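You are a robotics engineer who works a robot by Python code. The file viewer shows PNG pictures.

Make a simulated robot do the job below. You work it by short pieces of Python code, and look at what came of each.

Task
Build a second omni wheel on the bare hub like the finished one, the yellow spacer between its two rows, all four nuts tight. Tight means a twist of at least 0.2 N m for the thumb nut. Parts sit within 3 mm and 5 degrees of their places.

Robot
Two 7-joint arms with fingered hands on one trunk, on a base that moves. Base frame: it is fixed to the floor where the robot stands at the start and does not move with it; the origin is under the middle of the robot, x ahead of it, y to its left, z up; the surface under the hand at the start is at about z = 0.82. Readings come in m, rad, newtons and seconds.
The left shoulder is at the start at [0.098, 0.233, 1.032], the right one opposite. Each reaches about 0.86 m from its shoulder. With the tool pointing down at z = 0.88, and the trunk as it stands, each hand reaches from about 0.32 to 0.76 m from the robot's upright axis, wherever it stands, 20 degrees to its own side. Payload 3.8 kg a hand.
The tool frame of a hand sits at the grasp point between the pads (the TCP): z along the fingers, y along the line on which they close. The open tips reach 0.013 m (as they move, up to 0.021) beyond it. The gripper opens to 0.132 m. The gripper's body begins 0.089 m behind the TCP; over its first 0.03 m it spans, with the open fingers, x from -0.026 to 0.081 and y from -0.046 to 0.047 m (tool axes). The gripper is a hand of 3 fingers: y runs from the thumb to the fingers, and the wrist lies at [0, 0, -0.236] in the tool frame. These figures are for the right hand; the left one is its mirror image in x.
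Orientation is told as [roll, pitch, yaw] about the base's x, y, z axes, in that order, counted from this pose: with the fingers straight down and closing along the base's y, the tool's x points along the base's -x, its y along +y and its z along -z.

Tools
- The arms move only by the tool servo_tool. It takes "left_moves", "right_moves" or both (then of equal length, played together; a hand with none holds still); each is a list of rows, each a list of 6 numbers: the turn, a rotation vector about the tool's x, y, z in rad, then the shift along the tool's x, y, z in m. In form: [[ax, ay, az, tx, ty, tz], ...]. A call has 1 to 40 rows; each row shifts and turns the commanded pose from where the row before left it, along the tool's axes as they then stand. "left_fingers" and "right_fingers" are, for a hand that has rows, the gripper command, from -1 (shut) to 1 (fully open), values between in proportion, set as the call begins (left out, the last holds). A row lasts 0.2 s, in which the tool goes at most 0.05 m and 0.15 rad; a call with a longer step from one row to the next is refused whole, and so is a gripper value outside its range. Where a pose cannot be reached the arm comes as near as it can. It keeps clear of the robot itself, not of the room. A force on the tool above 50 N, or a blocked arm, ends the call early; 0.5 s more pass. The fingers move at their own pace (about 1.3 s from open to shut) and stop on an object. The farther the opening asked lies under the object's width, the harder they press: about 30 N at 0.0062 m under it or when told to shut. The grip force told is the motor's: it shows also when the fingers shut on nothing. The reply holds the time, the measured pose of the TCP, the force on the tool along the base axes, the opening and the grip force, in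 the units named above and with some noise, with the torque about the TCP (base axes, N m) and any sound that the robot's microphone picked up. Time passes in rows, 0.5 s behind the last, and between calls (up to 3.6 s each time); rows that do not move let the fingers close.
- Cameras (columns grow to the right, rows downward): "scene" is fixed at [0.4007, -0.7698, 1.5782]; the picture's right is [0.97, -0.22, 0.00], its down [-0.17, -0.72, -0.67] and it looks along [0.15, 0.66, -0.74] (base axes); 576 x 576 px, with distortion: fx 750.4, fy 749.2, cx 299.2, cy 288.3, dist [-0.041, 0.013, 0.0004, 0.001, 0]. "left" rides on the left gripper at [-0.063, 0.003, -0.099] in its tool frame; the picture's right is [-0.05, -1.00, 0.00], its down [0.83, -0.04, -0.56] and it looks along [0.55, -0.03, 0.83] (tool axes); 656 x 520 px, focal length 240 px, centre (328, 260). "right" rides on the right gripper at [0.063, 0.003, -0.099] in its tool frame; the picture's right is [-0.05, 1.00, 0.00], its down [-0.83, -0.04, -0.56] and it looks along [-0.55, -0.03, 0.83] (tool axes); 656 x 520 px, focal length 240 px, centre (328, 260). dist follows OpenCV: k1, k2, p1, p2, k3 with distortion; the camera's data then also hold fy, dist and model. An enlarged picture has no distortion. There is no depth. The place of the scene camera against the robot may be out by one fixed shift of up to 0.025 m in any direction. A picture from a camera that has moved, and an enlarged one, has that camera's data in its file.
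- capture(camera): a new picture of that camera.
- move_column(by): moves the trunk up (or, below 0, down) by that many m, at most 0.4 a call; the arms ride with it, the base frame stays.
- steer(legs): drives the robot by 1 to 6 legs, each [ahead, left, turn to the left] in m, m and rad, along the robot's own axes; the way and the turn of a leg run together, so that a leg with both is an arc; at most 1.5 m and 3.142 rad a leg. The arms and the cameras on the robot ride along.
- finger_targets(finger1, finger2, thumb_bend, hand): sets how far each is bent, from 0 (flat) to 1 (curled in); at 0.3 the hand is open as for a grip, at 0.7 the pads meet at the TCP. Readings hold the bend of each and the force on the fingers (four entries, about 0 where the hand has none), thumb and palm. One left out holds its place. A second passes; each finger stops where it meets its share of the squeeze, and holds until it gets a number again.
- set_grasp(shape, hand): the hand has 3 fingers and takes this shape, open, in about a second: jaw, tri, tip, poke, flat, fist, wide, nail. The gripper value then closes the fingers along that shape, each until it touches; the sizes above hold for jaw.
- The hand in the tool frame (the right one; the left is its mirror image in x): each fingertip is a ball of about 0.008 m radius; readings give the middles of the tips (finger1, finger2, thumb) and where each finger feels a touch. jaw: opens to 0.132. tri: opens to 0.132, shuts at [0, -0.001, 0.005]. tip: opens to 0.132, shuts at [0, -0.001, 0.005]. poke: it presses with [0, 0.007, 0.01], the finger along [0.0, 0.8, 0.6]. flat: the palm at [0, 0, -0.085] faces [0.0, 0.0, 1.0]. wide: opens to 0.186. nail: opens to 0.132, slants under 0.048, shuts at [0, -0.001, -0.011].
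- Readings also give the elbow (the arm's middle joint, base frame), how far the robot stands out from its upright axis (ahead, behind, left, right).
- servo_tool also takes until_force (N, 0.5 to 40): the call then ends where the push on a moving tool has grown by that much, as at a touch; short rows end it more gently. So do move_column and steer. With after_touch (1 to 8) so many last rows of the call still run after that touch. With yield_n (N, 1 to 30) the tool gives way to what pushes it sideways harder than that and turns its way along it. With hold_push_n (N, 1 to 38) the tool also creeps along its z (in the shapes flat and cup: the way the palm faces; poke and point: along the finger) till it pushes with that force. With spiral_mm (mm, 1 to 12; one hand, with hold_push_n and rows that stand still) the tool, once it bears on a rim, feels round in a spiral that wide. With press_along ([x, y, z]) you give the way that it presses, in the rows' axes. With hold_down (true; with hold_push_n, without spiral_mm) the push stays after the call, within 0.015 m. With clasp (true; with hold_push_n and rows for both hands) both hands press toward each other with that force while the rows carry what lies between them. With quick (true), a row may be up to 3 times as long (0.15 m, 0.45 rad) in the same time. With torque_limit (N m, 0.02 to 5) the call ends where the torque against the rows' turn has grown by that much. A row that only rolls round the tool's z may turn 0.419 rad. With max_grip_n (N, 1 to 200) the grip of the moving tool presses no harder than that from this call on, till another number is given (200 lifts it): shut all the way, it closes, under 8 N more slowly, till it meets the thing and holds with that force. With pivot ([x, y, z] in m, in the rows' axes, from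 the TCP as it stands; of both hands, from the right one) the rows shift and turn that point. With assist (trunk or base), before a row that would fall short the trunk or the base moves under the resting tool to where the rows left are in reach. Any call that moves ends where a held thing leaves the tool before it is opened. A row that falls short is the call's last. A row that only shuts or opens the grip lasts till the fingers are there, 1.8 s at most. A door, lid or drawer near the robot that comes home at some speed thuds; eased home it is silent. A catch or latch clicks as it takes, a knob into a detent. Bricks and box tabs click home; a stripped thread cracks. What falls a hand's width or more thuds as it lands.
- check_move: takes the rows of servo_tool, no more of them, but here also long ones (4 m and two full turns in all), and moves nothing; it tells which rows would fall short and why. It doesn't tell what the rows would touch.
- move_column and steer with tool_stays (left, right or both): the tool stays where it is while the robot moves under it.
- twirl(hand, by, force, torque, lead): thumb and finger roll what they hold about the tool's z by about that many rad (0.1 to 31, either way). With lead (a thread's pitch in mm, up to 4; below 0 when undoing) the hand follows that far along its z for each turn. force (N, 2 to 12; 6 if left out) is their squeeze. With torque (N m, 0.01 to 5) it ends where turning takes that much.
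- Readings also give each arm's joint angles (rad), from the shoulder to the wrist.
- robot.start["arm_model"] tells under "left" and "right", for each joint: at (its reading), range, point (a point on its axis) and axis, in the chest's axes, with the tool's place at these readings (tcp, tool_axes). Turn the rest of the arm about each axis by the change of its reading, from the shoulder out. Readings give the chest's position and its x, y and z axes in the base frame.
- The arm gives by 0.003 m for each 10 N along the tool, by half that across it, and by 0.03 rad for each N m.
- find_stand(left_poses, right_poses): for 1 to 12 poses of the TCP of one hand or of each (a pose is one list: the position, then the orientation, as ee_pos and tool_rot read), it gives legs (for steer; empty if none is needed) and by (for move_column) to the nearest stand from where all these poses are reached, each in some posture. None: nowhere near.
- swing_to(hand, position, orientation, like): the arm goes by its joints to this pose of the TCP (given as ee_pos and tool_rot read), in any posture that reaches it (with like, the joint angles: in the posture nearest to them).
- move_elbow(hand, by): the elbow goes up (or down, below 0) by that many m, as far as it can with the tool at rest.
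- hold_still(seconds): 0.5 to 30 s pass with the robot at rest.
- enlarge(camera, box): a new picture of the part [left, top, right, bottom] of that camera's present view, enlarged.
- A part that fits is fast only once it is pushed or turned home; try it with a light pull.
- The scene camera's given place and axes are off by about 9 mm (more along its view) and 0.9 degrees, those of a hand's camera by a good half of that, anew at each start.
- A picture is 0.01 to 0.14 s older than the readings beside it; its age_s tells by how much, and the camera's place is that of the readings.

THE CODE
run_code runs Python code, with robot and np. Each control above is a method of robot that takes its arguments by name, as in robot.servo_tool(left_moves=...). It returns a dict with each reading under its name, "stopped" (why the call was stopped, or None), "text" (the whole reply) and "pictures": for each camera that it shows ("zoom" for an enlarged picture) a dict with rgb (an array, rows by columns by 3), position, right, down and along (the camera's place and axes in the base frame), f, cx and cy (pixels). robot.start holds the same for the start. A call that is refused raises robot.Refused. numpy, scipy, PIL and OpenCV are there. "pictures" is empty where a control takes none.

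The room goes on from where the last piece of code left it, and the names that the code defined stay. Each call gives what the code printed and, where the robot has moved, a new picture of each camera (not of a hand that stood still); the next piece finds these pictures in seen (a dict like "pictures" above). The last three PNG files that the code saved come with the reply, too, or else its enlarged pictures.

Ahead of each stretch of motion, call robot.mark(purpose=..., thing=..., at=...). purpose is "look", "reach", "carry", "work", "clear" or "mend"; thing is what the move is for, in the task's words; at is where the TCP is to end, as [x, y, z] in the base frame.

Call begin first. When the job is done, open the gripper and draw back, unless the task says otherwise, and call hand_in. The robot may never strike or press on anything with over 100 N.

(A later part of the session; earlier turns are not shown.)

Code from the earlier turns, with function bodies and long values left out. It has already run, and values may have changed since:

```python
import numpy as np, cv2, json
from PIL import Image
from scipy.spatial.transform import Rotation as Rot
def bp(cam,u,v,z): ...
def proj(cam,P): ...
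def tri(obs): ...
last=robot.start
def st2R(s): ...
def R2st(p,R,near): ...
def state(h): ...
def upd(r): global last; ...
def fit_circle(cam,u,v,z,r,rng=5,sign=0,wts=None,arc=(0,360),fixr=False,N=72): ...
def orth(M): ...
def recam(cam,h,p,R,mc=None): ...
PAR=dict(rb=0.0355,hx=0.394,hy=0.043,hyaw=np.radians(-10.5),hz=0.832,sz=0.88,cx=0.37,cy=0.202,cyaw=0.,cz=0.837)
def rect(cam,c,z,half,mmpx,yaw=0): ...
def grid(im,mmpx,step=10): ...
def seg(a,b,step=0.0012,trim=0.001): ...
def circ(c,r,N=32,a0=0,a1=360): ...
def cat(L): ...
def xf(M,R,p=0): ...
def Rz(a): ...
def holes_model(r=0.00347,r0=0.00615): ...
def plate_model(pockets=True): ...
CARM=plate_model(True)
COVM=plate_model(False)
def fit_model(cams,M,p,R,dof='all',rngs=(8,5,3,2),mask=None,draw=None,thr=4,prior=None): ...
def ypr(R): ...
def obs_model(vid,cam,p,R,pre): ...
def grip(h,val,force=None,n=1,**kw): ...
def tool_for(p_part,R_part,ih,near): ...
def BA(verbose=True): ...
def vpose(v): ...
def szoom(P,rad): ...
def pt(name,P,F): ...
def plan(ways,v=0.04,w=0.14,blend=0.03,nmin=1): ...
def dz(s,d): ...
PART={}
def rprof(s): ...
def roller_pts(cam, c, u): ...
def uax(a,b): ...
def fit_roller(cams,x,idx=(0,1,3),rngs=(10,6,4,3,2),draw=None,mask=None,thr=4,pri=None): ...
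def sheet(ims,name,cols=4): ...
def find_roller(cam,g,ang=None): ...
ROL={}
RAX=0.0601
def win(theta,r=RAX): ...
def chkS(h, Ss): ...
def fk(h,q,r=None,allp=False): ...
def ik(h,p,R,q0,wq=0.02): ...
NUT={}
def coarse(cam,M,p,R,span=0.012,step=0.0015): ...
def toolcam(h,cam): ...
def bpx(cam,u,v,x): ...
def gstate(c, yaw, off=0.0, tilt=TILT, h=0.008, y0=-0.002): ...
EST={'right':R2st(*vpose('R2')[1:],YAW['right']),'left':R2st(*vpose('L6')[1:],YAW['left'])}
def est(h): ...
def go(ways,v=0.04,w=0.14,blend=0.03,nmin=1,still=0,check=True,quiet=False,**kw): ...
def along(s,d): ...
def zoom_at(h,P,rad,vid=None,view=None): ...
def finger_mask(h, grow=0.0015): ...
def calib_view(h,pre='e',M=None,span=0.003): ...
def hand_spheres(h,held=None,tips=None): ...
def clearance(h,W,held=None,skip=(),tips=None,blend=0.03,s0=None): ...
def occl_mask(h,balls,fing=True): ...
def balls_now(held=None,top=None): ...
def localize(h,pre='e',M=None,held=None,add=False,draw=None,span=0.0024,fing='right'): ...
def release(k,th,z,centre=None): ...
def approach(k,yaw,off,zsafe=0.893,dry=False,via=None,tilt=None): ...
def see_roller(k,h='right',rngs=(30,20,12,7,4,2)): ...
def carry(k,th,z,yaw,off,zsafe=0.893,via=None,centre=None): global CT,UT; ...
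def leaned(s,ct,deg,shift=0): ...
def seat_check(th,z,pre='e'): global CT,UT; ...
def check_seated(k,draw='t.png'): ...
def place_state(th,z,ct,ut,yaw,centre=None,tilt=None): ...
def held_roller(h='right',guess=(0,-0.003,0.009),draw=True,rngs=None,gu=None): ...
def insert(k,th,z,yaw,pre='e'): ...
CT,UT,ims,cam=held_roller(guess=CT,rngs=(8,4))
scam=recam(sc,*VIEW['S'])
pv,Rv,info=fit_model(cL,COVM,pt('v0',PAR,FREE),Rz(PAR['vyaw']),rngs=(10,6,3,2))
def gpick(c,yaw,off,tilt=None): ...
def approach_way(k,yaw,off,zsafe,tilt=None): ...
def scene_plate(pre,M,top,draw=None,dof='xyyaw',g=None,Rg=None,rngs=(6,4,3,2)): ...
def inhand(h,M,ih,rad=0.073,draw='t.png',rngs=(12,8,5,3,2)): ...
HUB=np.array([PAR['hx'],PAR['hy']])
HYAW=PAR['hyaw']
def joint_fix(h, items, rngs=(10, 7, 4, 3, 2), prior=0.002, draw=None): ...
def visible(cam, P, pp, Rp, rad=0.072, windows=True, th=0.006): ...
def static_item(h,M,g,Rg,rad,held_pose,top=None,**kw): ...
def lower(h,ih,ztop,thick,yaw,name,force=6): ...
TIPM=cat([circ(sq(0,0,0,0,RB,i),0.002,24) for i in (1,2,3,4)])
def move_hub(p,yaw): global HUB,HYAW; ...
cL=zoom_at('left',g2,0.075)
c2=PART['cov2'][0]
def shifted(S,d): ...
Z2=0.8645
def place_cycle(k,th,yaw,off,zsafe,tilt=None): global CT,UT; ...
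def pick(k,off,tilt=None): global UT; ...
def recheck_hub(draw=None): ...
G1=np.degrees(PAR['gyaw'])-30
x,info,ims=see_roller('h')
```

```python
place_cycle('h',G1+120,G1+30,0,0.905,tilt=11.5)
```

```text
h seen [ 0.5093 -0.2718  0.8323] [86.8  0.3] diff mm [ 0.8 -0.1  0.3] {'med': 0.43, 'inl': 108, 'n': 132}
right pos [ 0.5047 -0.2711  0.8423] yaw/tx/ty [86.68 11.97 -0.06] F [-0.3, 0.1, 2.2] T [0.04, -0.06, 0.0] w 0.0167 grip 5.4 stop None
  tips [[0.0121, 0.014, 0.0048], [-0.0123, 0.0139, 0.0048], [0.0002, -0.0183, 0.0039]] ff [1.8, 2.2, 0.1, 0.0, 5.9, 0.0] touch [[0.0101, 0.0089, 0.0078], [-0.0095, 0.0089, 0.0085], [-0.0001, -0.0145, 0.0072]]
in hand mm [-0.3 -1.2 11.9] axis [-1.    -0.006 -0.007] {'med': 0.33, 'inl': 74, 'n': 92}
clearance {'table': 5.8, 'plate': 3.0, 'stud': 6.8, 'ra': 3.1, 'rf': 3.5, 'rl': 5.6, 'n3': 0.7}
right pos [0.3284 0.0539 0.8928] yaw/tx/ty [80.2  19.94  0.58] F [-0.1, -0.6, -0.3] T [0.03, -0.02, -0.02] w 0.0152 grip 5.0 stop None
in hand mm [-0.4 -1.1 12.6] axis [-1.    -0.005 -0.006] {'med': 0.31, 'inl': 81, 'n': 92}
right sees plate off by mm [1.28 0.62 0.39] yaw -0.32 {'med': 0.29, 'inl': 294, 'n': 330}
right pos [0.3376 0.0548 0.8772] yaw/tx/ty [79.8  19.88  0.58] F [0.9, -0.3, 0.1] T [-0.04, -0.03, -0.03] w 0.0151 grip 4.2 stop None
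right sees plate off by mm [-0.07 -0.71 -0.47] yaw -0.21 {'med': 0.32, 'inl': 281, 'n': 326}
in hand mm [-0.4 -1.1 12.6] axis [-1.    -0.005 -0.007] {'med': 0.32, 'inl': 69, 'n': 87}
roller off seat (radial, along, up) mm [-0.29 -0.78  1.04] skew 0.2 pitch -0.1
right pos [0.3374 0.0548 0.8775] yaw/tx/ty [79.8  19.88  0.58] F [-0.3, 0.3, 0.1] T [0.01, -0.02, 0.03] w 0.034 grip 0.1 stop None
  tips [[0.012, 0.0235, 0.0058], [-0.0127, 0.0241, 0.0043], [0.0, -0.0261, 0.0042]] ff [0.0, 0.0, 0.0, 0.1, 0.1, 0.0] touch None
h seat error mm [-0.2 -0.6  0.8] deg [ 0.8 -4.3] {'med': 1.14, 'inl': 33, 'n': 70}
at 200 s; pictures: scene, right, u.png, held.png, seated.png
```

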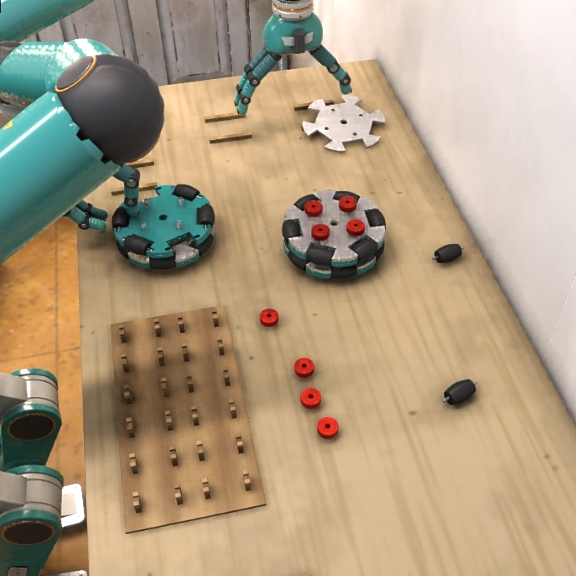

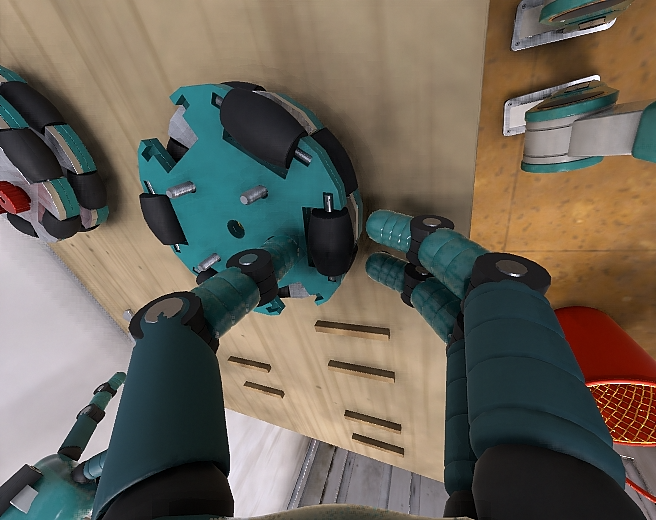

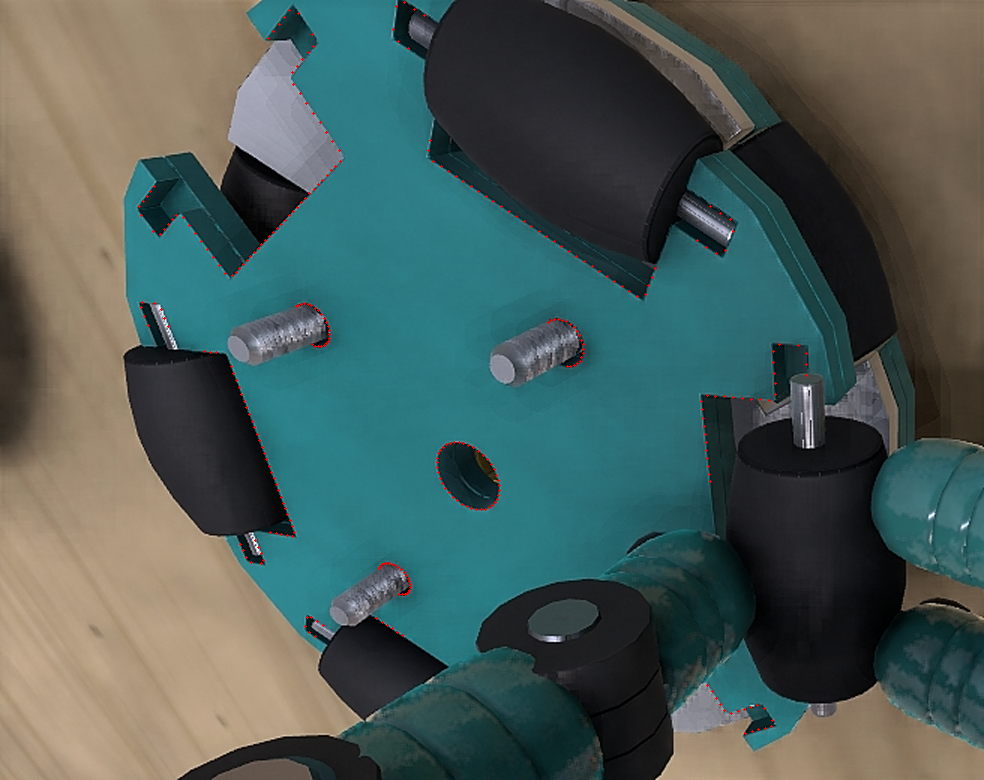

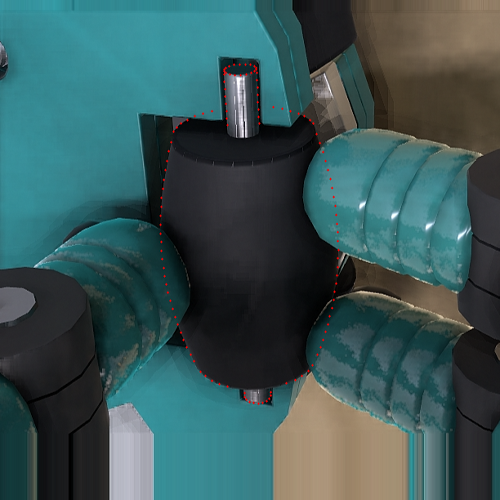

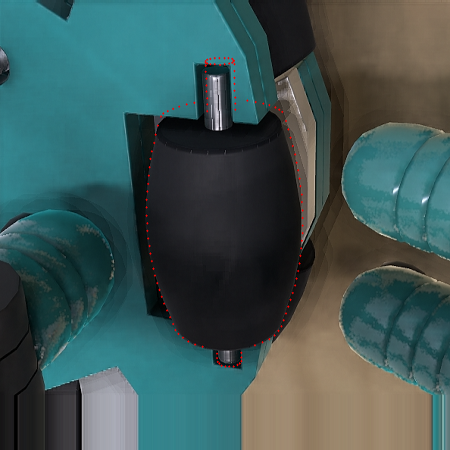

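```python
W,G=approach_way('i',18.0,0.003,0.915)
W=[W[0],W[1]-np.array([0.085,0,0.015,0,0,0])]
print(W[-1],clearance('right',W,blend=0.025))
robot.mark(purpose='reach',thing='roller',at=list(G[:3]))
r=go({'right':W},blend=0.025)
r=upd(robot.steer(legs=[[0.085,0,0]])); print(r['text'])
for h in ('left','right'): EST[h]=state(h)
```

```text
[ 0.6206 -0.2913  0.895   0.3142  0.1745  0.    ] {'plate': 7.0, 'rh': 5.2}
right pos [ 0.6198 -0.2916  0.8944] yaw/tx/ty [17.39  9.74  0.35] F [0.2, -0.3, 0.6] T [-0.01, 0.0, 0.04] w 0.0336 grip 0.0 stop None
time: 204.6
left_ee_pos: [0.7216, 0.2489, 0.889]
left_tool_rot: [0.005, 0.004, 1.606]
left_contact_force: [0.1, 0.6, -0.2]
left_wrist_torque: [0.01, 0.02, 0.02]
left_width: 0.1599
left_finger_force: 0.1
left_shape: wide
left_bend: [0.19, 0.19, 0.09]
left_finger forces: [0.0, 0.1, 0.1, 0.0, 0.1, 0.0]
left_fingertips: [[-0.012, 0.0862, -0.0014], [0.0122, 0.0858, -0.0026], [-0.0005, -0.0872, -0.0041]]
left_joint angles: [2.07, 1.07, -1.255, 1.187, -1.47, 1.707, 0.63]
left_elbow: [0.4616, 0.3922, 1.0833]
right_ee_pos: [0.7041, -0.2922, 0.8944]
right_tool_rot: [-0.176, -0.002, 0.305]
right_contact_force: [-0.8, -0.6, 0.1]
right_wrist_torque: [-0.01, 0.02, 0.02]
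right_width: 0.0336
right_finger_force: 0.1
right_shape: tip
right_bend: [0.6, 0.6, 0.6]
right_finger forces: [0.0, 0.0, 0.0, 0.0, 0.0, 0.1]
right_fingertips: [[0.012, 0.0235, 0.0058], [-0.0127, 0.0241, 0.0043], [0.0, -0.0261, 0.0042]]
right_joint angles: [2.32, 1.189, -1.693, 1.377, -1.395, 1.559, 1.909]
right_elbow: [0.4384, -0.4097, 1.1331]
trunk travel left (down, up): [-0.33, 0.152]
robot x, y, heading: [0.0889, -0.0002, -0.0]
stands out: [0.734, 0.282, 0.457, 0.487]
chest position: [0.1353, -0.0011, 1.0291]
chest axes: [[0.8608, 0.0, -0.509], [0.0, 1.0, 0.0], [0.509, 0.0, 0.8608]]
at 205 s; pictures: scene, right, left
```

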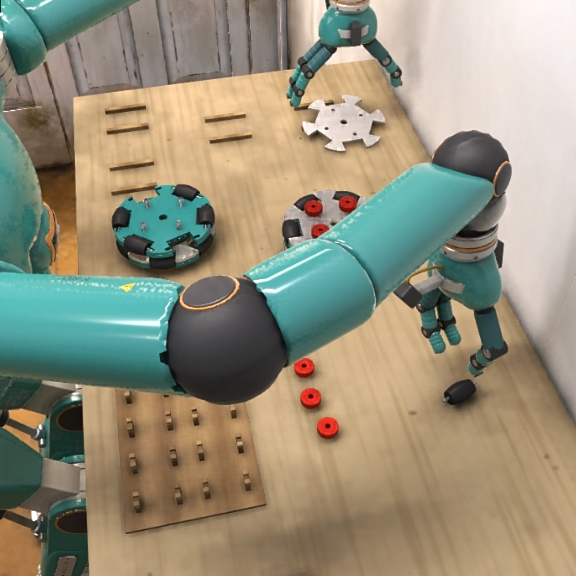

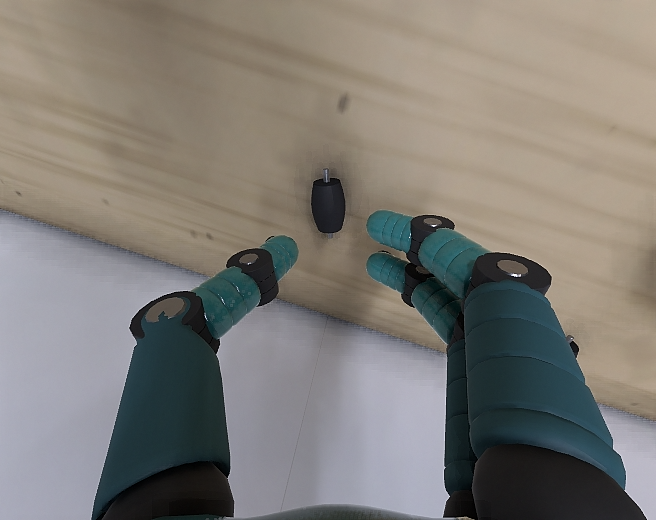

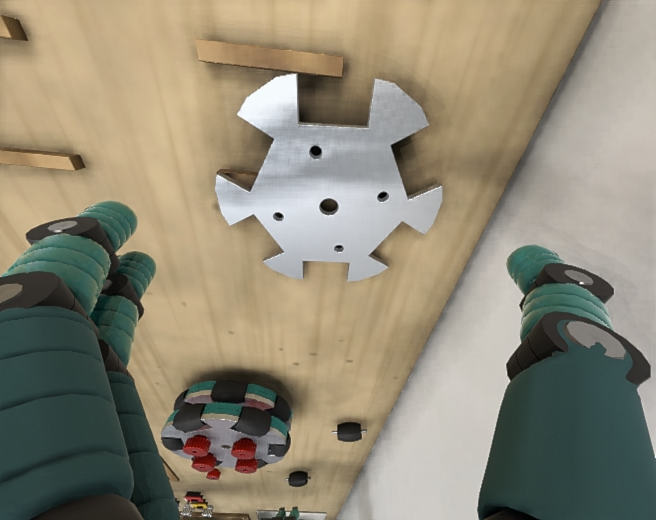

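```python
fl=recam(dict(f=240.4,cx=328.,cy=260.),'left',*est('left')); fr=recam(dict(f=240.4,cx=328.,cy=260.),'right',*est('right'))
print([bp(fl,*q,0.82) for q in ((600,8),(480,240),(350,490))],[bp(fr,*q,0.82) for q in ((2,210),(440,350))])
G=gpick(ROL['i'][:3],18,0.003)
robot.mark(purpose='reach',thing='roller',at=list(G[:3]))
r=go({'right':[along(G,-0.03)]},v=0.02)
G1=np.degrees(PAR['gyaw'])-30
place_cycle('i',G1+60,G1-30,0.003,0.918)
print(last['right_joint angles'])
```

```text
[array([0.8369, 0.3481, 0.82  ]), array([0.8351, 0.2258, 0.82  ]), array([ 0.8243, -0.4217,  0.82  ])] [array([ 0.8255, -0.6331,  0.82  ]), array([ 0.8279, -0.1571,  0.82  ])]
right pos [ 0.7093 -0.2989  0.8708] yaw/tx/ty [18.04 10.03 -0.06] F [0.1, 0.2, 0.2] T [0.02, 0.03, -0.01] w 0.0336 grip 0.0 stop None
i seen [ 0.7072 -0.3062  0.8326] [18.1  0.4] diff mm [-0.4  1.1  0.6] {'med': 0.42, 'inl': 105, 'n': 124}
right pos [ 0.7103 -0.3027  0.8395] yaw/tx/ty [18.03 10.03 -0.17] F [0.2, 0.4, 1.2] T [0.04, 0.01, 0.03] w 0.0178 grip 5.6 stop None
  tips [[0.0124, 0.0164, 0.0055], [-0.0121, 0.0153, 0.0047], [0.0001, -0.0175, 0.004]] ff [2.1, 2.5, 0.0, 0.0, 4.7, 0.0] touch [[0.0097, 0.0096, 0.0061], [-0.01, 0.0092, 0.0058], [-0.0001, -0.0121, 0.0067]]
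in hand mm [ 2.2 -0.6  9.3] axis [-1.    -0.001 -0.002] {'med': 0.27, 'inl': 83, 'n': 91}
clearance {'table': 4.3, 'plate': 0.2, 'stud': 3.7, 'ra': 3.0, 'rk': 3.8}
right pos [0.379  0.1085 0.8946] yaw/tx/ty [19.4  19.77  0.53] F [-0.1, -0.1, -0.9] T [-0.02, -0.03, 0.02] w 0.0184 grip 8.3 stop None
in hand mm [ 1.9 -0.5  9.4] axis [-1.     0.002  0.011] {'med': 0.37, 'inl': 82, 'n': 93}
right sees plate off by mm [ 0.7   0.87 -1.87] yaw -0.31 {'med': 0.21, 'inl': 279, 'n': 312}
right pos [0.3825 0.1024 0.8734] yaw/tx/ty [19.29 20.05 -0.76] F [-0.3, 0.2, 3.1] T [-0.05, 0.02, 0.0] w 0.0185 grip 8.0 stop None
right sees plate off by mm [ 0.25 -0.73  0.08] yaw -0.14 {'med': 0.27, 'inl': 268, 'n': 310}
in hand mm [ 1.9 -0.5  9.4] axis [-1.     0.004  0.01 ] {'med': 0.4, 'inl': 61, 'n': 80}
roller off seat (radial, along, up) mm [ 0.18 -0.25  0.11] skew 0.0 pitch 0.1
right pos [0.3824 0.1027 0.8738] yaw/tx/ty [19.3  19.88 -0.7 ] F [-0.5, 0.8, 0.1] T [-0.01, -0.02, 0.0] w 0.0333 grip 0.0 stop None
  tips [[0.012, 0.0234, 0.0053], [-0.0123, 0.0242, 0.0046], [0.0002, -0.0255, 0.0044]] ff [0.0, 0.1, 0.0, 0.1, 0.0, 0.0] touch None
i seat error mm [ 0.2 -0.1  0.6] deg [ 0.2 -1. ] {'med': 0.51, 'inl': 52, 'n': 72}
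[2.932, 0.182, -1.803, 1.73, -0.846, 1.297, 3.018]
at 216 s; pictures: scene, right, u.png, held.png, seated.png
```

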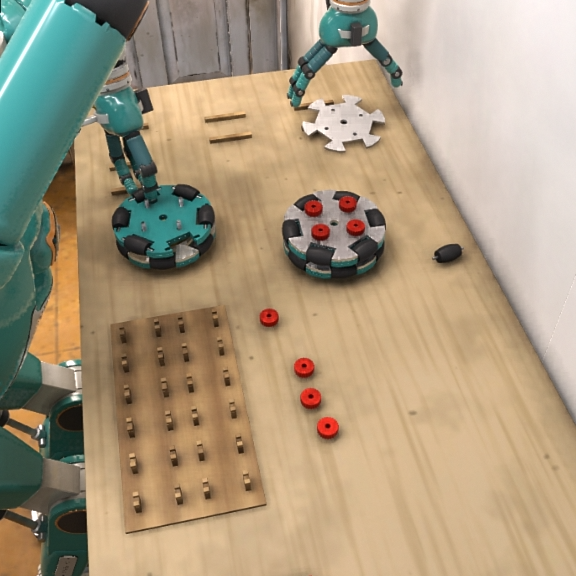

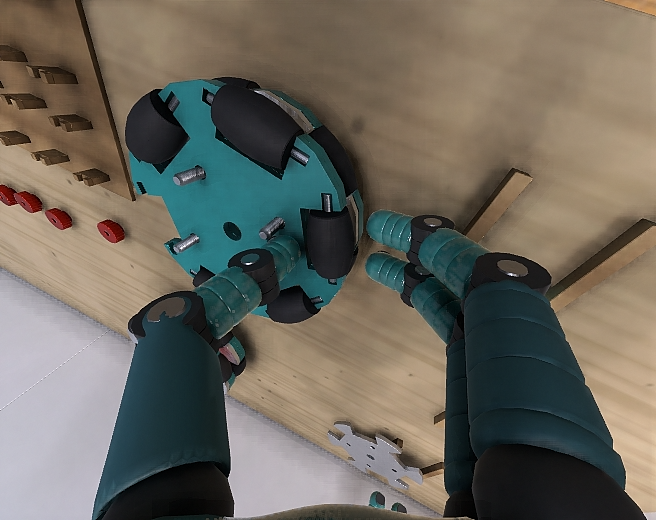

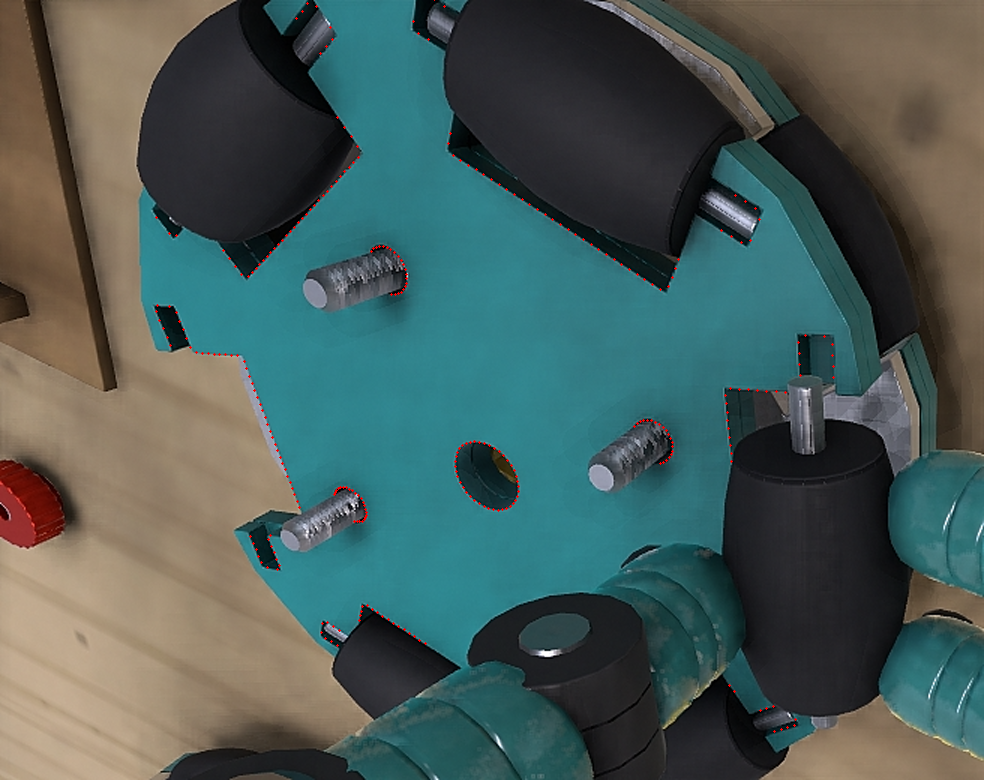

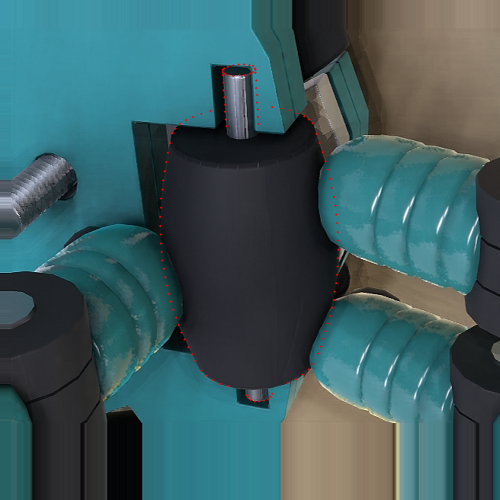

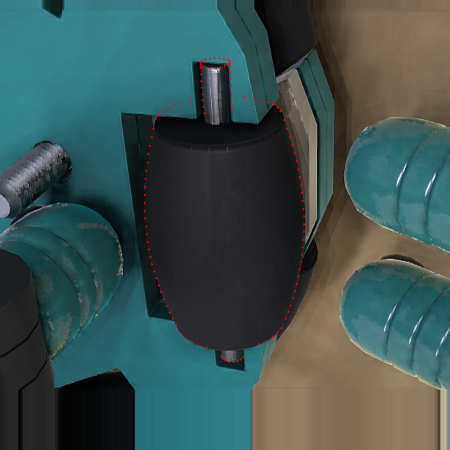

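```python
LEAN=[None]
def gpick(c,yaw,off,tilt=None):
    lean=LEAN[0] if LEAN[0] is not None else (-np.sign(off)*6 if abs(off)>0.005 else 0)
    t=(7 if lean else 10) if tilt is None else tilt
    ct=np.array([off,-0.002,0.0092]); s=gstate(c,yaw,off,tilt=t,h=ct[2],y0=ct[1])
    return leaned(s,ct,lean) if lean else s
LEAN[0]=7
G=gpick(ROL['e'][:3],11.8,0.005); R_=st2R(G)
for nm,q in (('box',[-0.056,0,-0.13]),('wrist',[-0.052,0,-0.236]),('thumb',[-0.012,-0.066,-0.044])): print(nm,G[:3]+R_@np.array(q))
approach('e',11.8,0.005,zsafe=0.922)
x,info,ims=see_roller('e'); sheet(ims,'t.png',1)
```

```text
box [ 0.8169 -0.0579  0.9763]
wrist [ 0.7978 -0.0487  1.0803]
thumb [ 0.7989 -0.1393  0.8942]
clearance {'table': 3.9, 'plate': 2.9, 'stud': 0.3, 're': 4.2, 'ri': 4.5}
Traceback (most recent call last):
  File "code86", line 11, in <module>
    approach('e',11.8,0.005,zsafe=0.922)
    ~~~~~~~~^^^^^^^^^^^^^^^^^^^^^^^^^^^^
  File "code40", line 11, in approach
    if min([v for n,v in cl.items() if n!='plate' and n[1:] not in PLACED and n[1:]!=k]+[9])<0.5: raise RuntimeError('clearance')
                                                                                                  ^^^^^^^^^^^^^^^^^^^^^^^^^^^^^^^
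RuntimeError: clearance
at 216 s; pictures: none, as the robot has not moved
```

```python
W,G=approach_way('e',11.8,0.005,0.922); W[0][:3]-=st2R(W[0])[:,0]*0.006
print(clearance('right',W+[G],blend=0.025))
robot.mark(purpose='reach',thing='roller',at=list(G[:3]))
r=go({'right':W},blend=0.025)
x,info,ims=see_roller('e'); sheet(ims,'t.png',1)
recheck_hub('u.png')
```

```text
{'table': 3.9, 'plate': 2.9, 'stud': 0.3, 're': 4.2, 'ri': 4.5}
right pos [ 0.7769 -0.0801  0.8706] yaw/tx/ty [11.41  7.07 -7.3 ] F [-0.5, 0.5, -0.3] T [0.03, 0.01, -0.02] w 0.0334 grip 0.2 stop None
e seen [ 0.7776 -0.085   0.8338] [11.7  0.7] diff mm [-0.3  0.4  1.8] {'med': 0.32, 'inl': 114, 'n': 124}
studs moved mm [3.1188 2.0805] -10.31 {'med': 0.86, 'inl': 5, 'n': 10}
scene: off mm [-0.21 -2.09  0.  ] [ 0.    0.   80.84] {'med': 0.17, 'inl': 25, 'n': 31}
at 219 s; pictures: scene, right, t.png, u.png
```

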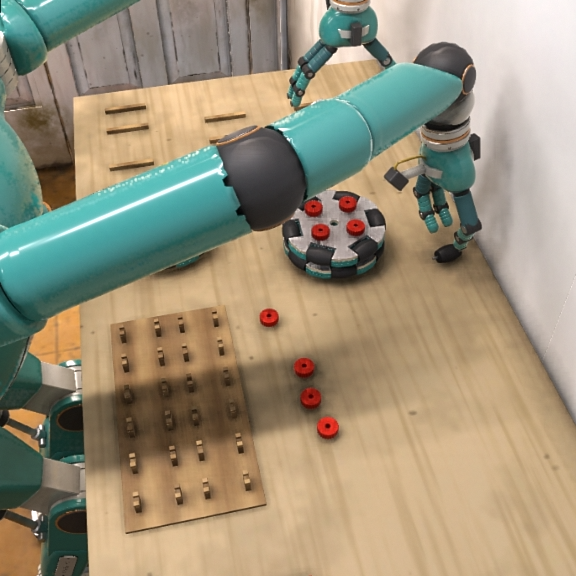

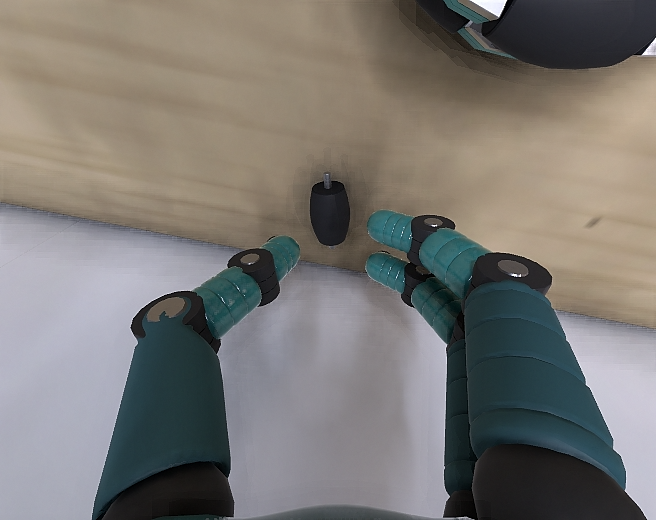

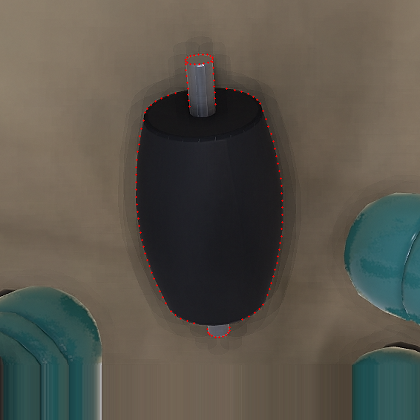

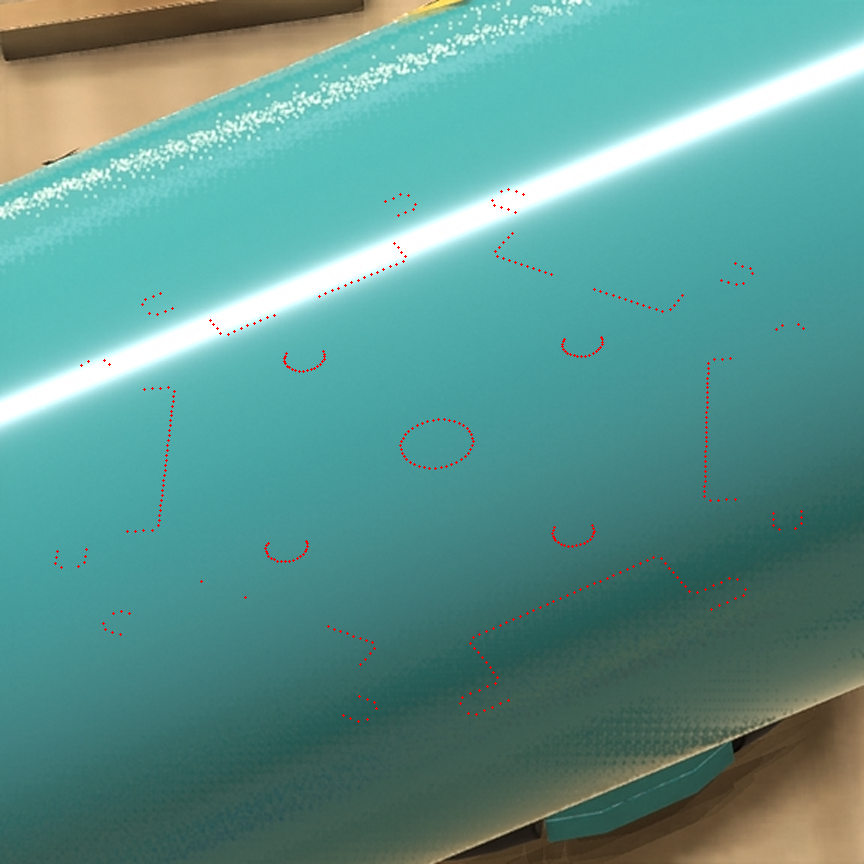

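```python
PAR.update(gx=PAR['gx']+0.00021,gy=PAR['gy']+0.00209,gyaw=np.radians(79.45)); print(PAR['gx'],PAR['gy'],HUB)
def recheck_hub(draw=None):
    cS=szoom([*HUB,0.875],0.04); ps,Rs,info=fit_model(cS,TIPM,[*HUB,PAR['sz']],Rz(HYAW),dof='xyyaw',rngs=(8,5,3,2),draw=draw); print('studs moved mm',(ps[:2]-HUB)*1e3,ypr(Rs)[2],info)
    if info['inl']>55: move_hub(ps,np.radians(ypr(Rs)[2]))
    return info['inl']>55
G1=np.degrees(PAR['gyaw'])-30; th=G1+240
pick('e',0.005); LEAN[0]=None
carry('e',th,Z2,th-90,0.005,zsafe=0.915,centre=[PAR['gx'],PAR['gy']])
CT,UT,ims,cam=held_roller(guess=CT,rngs=(8,4))
assert localize('right',pre='g',held=CT,draw='u.png') is not None
```

```text
0.40095494886085403 0.04274372006984261 [0.4014 0.0424]
e seen [ 0.7776 -0.085   0.8338] [11.7  0.7] diff mm [-0.3  0.4  1.8] {'med': 0.32, 'inl': 115, 'n': 124}
right pos [ 0.7809 -0.0807  0.8409] yaw/tx/ty [11.28  6.96 -6.72] F [0.6, 0.7, 0.1] T [0.02, -0.02, 0.04] w 0.0168 grip 5.1 stop None
  tips [[0.0124, 0.0147, 0.0049], [-0.0122, 0.0118, 0.0054], [-0.0005, -0.0204, 0.0042]] ff [1.8, 1.8, 0.0, 0.0, 3.5, 0.0] touch [[0.011, 0.0093, 0.0062], [-0.0102, 0.0056, 0.0078], [0.0006, -0.0141, 0.0058]]
in hand mm [ 5.3 -2.5  9.9] axis [-0.993  0.019  0.117] {'med': 0.28, 'inl': 80, 'n': 93}
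clearance {'table': 6.1, 'wheel': 7.2, 'plate': 1.6, 'stud': 5.2, 'rb': 4.1, 'rd': 2.1}
right pos [ 0.425  -0.0246  0.8925] yaw/tx/ty [199.2   19.96  -6.78] F [0.0, 0.4, 0.1] T [0.02, 0.01, 0.01] w 0.0159 grip 5.9 stop None
in hand mm [ 5.2 -2.7 10.7] axis [-0.998  0.02   0.064] {'med': 0.33, 'inl': 84, 'n': 98}
right sees plate off by mm [-0.3  -0.79 -0.3 ] yaw -0.06 {'med': 0.23, 'inl': 254, 'n': 287}
at 229 s; pictures: scene, right, held.png, u.png
```

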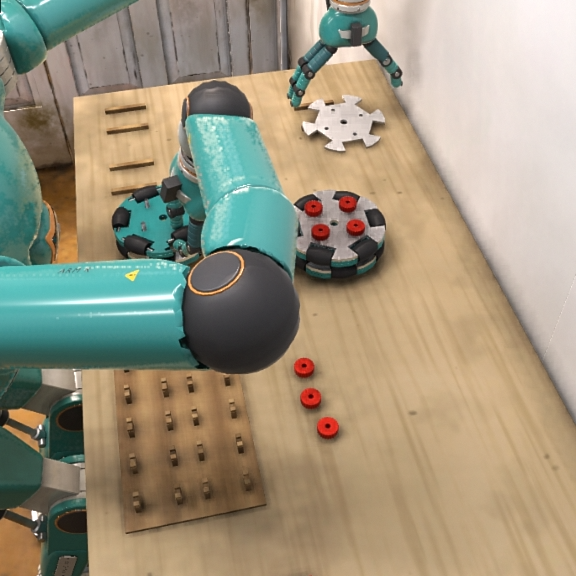

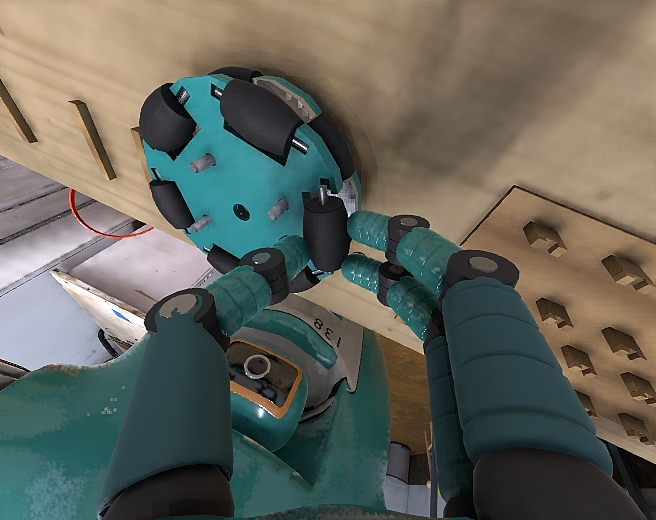

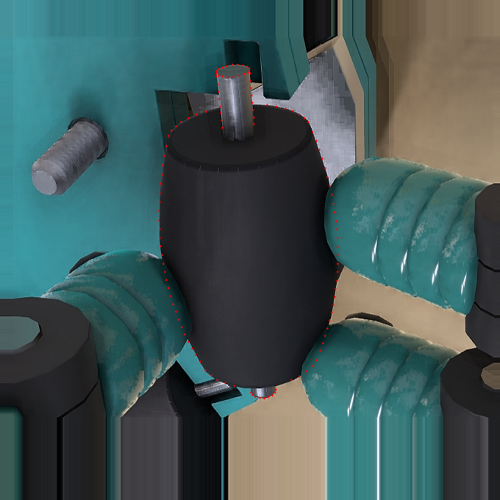

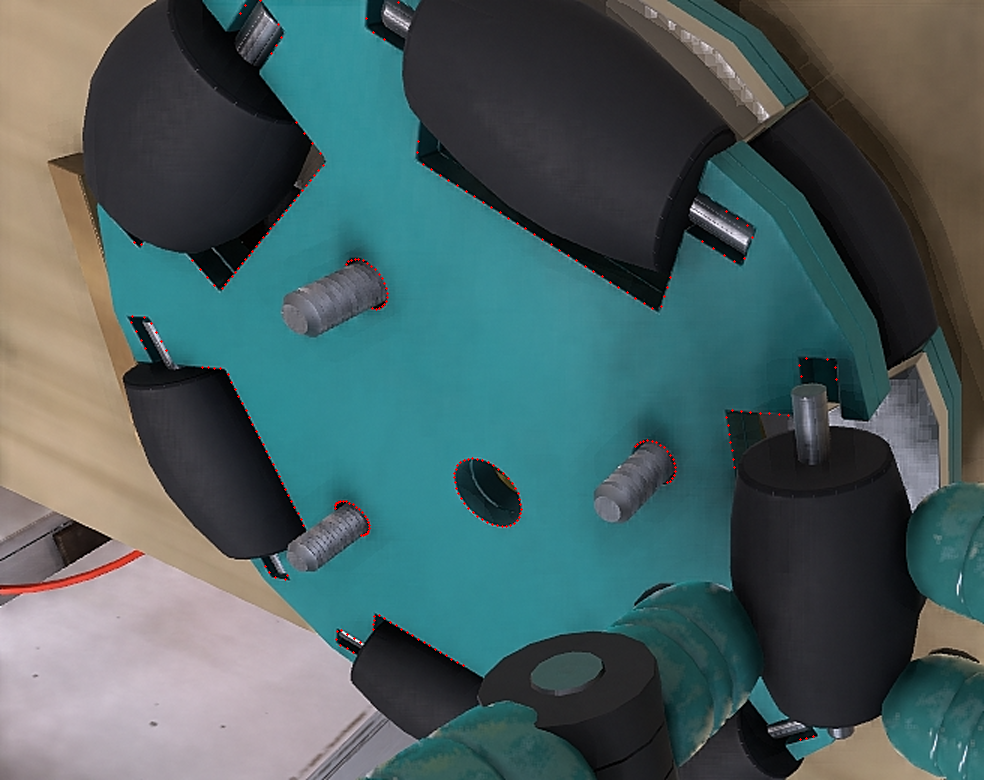

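```python
insert('e',th,Z2,th-90,pre='g')
EST['left']=state('left'); R2_=PART['cov2'][1]
cL=zoom_at('left',c2,0.085)
pv,Rv,info=fit_model(cL,COVM,coarse(cL,COVM,c2,R2_,0.005,0.001),R2_,mask=finger_mask('left'),draw='t.png'); print(pv,ypr(Rv),Rv[:,2],info)
for k in range(6): print(k,pv+Rv@(0.07*np.array([np.cos(k*np.pi/3),np.sin(k*np.pi/3),0])))
Image.fromarray(grid(rect(cL,pv,0.828,0.095,0.2),0.2)).save('u.png')
```

```text
right pos [ 0.4179 -0.0226  0.8803] yaw/tx/ty [199.43  19.85  -4.15] F [0.2, -0.7, 1.1] T [-0.01, 0.03, 0.02] w 0.0157 grip 6.7 stop stopped in row 6 (right hand): the force on the tool changed by as much as was asked; the commanded pose now lies on the row's line, as far along as the tool got
right sees plate off by mm [-0.05  0.34 -0.13] yaw 0.73 {'med': 0.2, 'inl': 248, 'n': 288}
in hand mm [ 5.2 -2.9 11.4] axis [-0.988  0.074  0.139] {'med': 0.75, 'inl': 33, 'n': 58}
Traceback (most recent call last):
  File "code89", line 2, in <module>
    insert('e',th,Z2,th-90,pre='g')
    ~~~~~~^^^^^^^^^^^^^^^^^^^^^^^^^
  File "code52", line 5, in insert
    e,ims=seat_check(th,z,pre)
          ~~~~~~~~~~^^^^^^^^^^
  File "code44", line 14, in seat_check
    CT,UT,ims,cam=held_roller(guess=CT,rngs=(8,4))
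                  ~~~~~~~~~~~^^^^^^^^^^^^^^^^^^^^^
  File "code50", line 16, in held_roller
    if info['med']>0.9 or info['inl']<45: raise RuntimeError('in-hand fit')
                                          ^^^^^^^^^^^^^^^^^^^^^^^^^^^^^^^^^
RuntimeError: in-hand fit
at 230 s; pictures: scene, right, held.png
```

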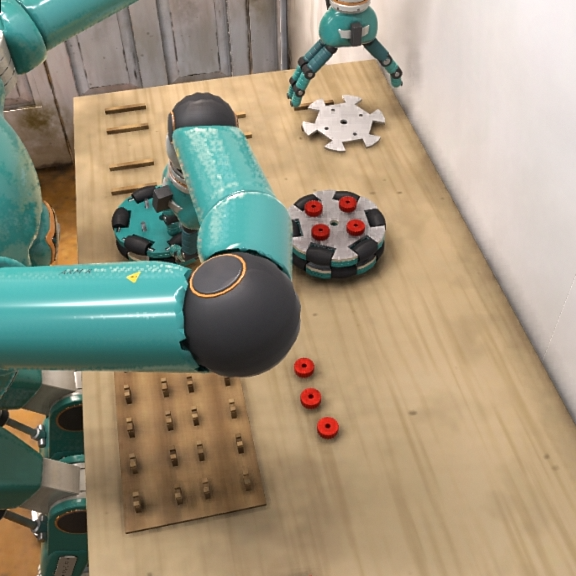

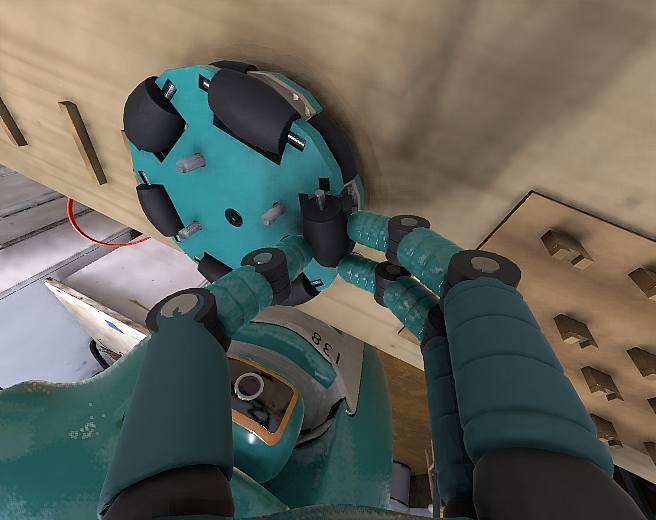

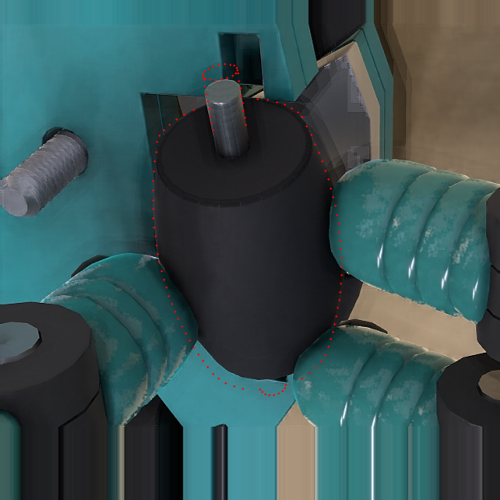

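```python
print(last['right_fingertips'],last['right_finger forces'],last.get('right_touch'))
p,R=est('right'); cam=zoom_at('right',p+R@CT,0.034); fm=finger_mask('right',0.0005); best=None
for pitch in (10,15,20,25,30,35):
    for yw in (0,0.07,0.14):
        for dzz in (0,0.002):
            u=R@np.array([-np.cos(np.radians(pitch)),yw,np.sin(np.radians(pitch))]); u/=np.linalg.norm(u)
            x0=np.array([*(p+R@(CT+[0,0,dzz])),np.arctan2(u[1],u[0]),np.arcsin(u[2])]); ims=[]
            x,info=fit_roller(cam,x0,idx=(0,1,2,3,4),rngs=(14,9,6,4,3,2),mask=fm,draw=(ims,600),thr=2.5,pri=[1,1,0.003,1,0.2])
            if best is None or info['inl']>best[1]['inl']: best=(x,info,ims)
x,info,ims=best; u=uax(x[3],x[4]); print(R.T@(x[:3]-p)*1e3,R.T@u,info); sheet(ims,'t.png',1)
er=np.array([np.cos(np.radians(th)),np.sin(np.radians(th)),0]); et=np.array([-er[1],er[0],0]); seat=np.array([PAR['gx'],PAR['gy'],Z2])+RAX*er
for nm,s_ in (('near tip',-0.025),('near face',-0.017),('centre',0),('far face',0.017),('far tip',0.025)):
    d=x[:3]+u*s_-seat; print(nm,np.array([d@er,d@et,d[2]])*1e3)
```

```text
[[0.0122, 0.0138, 0.0052], [-0.0121, 0.0104, 0.006], [-0.0006, -0.0194, 0.004]] [4.2, 2.1, 0.0, 0.0, 5.4, 0.0] [[0.0106, 0.0099, 0.006], [-0.0084, 0.0063, 0.0102], [0.0012, -0.0125, 0.0061]]
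[ 5.9697 -2.7064 10.6682] [-0.9422  0.0666  0.3285] {'med': 0.26, 'inl': 66, 'n': 80}
near tip [ 1.9419 23.4529 13.0117]
near face [ 1.545  15.7467 10.9006]
centre [ 0.7015 -0.6291  6.4147]
far face [ -0.1419 -17.0048   1.9288]
far tip [ -0.5389 -24.7111  -0.1822]
at 230 s; pictures: t.png
```

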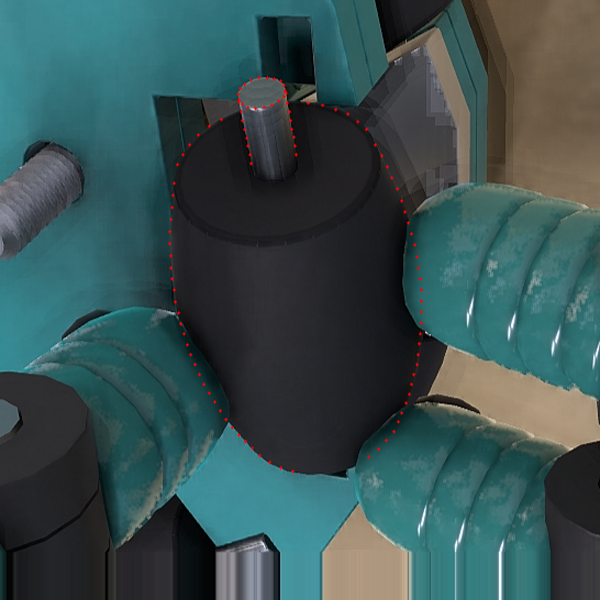

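```python
CT=R.T@(x[:3]-p); UT=R.T@u
far=x[:3]+u*0.025; want=-(et*np.cos(np.radians(2.5))+np.array([0,0,1])*np.sin(np.radians(2.5)))
ax=np.cross(u,want); Q=Rot.from_rotvec(ax/np.linalg.norm(ax)*np.arcsin(np.linalg.norm(ax))).as_matrix()
far2=seat-et*0.025+np.array([0,0,0.0004])
S1=R2st(far2+Q@(p-far),Q@R,EST['right'][3]); print(S1,np.degrees(S1[3:]),clearance('right',[S1],skip=('e',)))
robot.mark(purpose='mend',thing='roller',at=list(S1[:3]))
r=go({'right':[S1]},v=0.003,w=0.035,until_force=5); print(r['right_finger forces'])
localize('right',pre='g',held=CT)
p,R=est('right'); cam=zoom_at('right',p+R@CT,0.034); best=None
for dp in (-0.1,0,0.1):
    u=R@UT; x0=np.array([*(p+R@CT),np.arctan2(u[1],u[0]),np.arcsin(u[2])+dp]); ims=[]
    x,info=fit_roller(cam,x0,idx=(0,1,2,3,4),rngs=(14,9,6,4,3,2),mask=finger_mask('right',0.0005),draw=(ims,600),thr=2.5,pri=[1,1,0.003,1,0.2])
    if best is None or info['inl']>best[1]['inl']: best=(x,info,ims)
x,info,ims=best; u=uax(x[3],x[4]); print(info); sheet(ims,'t.png',1)
for nm,s_ in (('near tip',-0.025),('centre',0),('far tip',0.025)):
    d=x[:3]+u*s_-seat; print(nm,np.array([d@er,d@et,d[2]])*1e3)
```

```text
[ 0.4205 -0.0208  0.8764  3.4789  0.3401 -0.3005] [199.3238  19.4847 -17.2168] {'plate': 4.4, 'stud': 5.0}
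right pos [ 0.4203 -0.0225  0.8801] yaw/tx/ty [199.69  20.02 -11.41] F [-0.4, -1.4, 2.1] T [0.0, -0.03, -0.01] w 0.0157 grip 7.9 stop stopped in row 7 (right hand): the force on the tool changed by as much as was asked; the commanded pose now lies on the row's line, as far along as the tool got
[5.4, 1.7, 0.0, 0.0, 6.8, 0.0]
right sees plate off by mm [1.25 0.23 0.41] yaw 1.14 {'med': 0.35, 'inl': 228, 'n': 273}
{'med': 0.29, 'inl': 71, 'n': 81}
near tip [ 1.4941 23.0703 12.4327]
centre [ 0.3862 -1.0224  5.8513]
far tip [ -0.7217 -25.1151  -0.73  ]
at 232 s; pictures: scene, right, t.png
```

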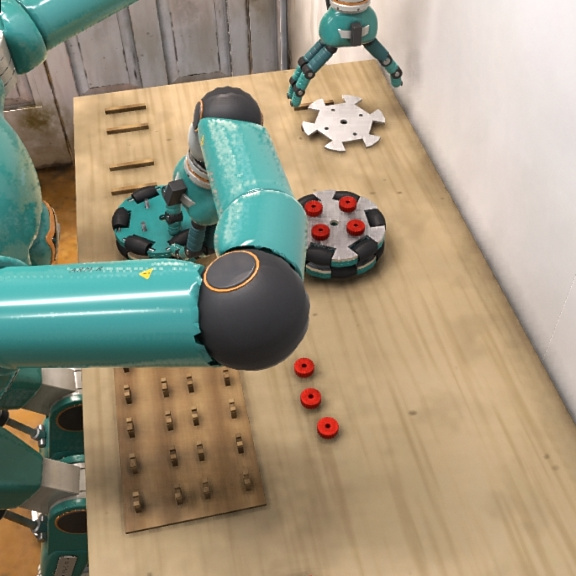

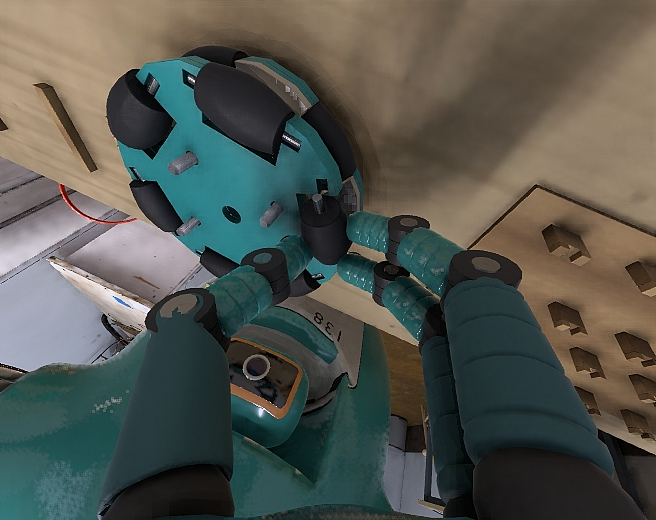

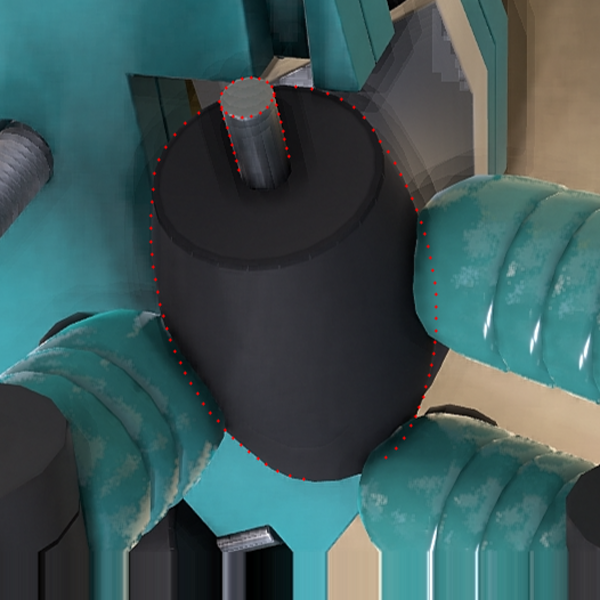

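```python
def fit_free(x,draw='t.png'):
    cam=zoom_at('right',x[:3],0.034); best=None
    for b,zz in ((x[4],x[2]),(0,Z2+0.0005),(x[4]/2,(x[2]+Z2)/2)):
        x0=x.copy(); x0[4]=b; x0[2]=zz; ims=[]
        y,info=fit_roller(cam,x0,idx=(0,1,2,3,4),rngs=(14,9,6,4,3,2),mask=finger_mask('right',0.0005),draw=(ims,600),thr=2.5,pri=[1,1,0.003,1,0.2])
        if best is None or info['inl']>best[1]['inl']: best=(y,info,ims)
    y,info,ims=best; u=uax(y[3],y[4]); print(info); sheet(ims,draw,1)
    for nm,s_ in (('near tip',-0.025),('centre',0),('far tip',0.025)):
        d=y[:3]+u*s_-seat; print(nm,np.array([d@er,d@et,d[2]])*1e3)
    return y
r=grip('right',-0.55,n=2)
localize('right',pre='g',held=CT)
x=fit_free(x)
```

```text
right pos [ 0.4191 -0.0226  0.8788] yaw/tx/ty [199.54  19.59 -12.16] F [-0.4, -0.4, -0.6] T [-0.03, 0.03, -0.03] w 0.0295 grip 0.0 stop None
  tips [[0.0119, 0.023, 0.0052], [-0.0122, 0.0227, 0.0049], [-0.0003, -0.0246, 0.0042]] ff [0.0, 0.0, 0.0, 0.0, 0.1, 0.0] touch None
right sees plate off by mm [0.16 0.43 1.32] yaw 0.09 {'med': 0.65, 'inl': 172, 'n': 290}
BAD FIT
{'med': 0.42, 'inl': 84, 'n': 108}
near tip [ 0.3661 23.6166 14.2099]
centre [-0.036  -0.4296  7.3823]
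far tip [ -0.4381 -24.4759   0.5547]
at 234 s; pictures: scene, right, t.png
```

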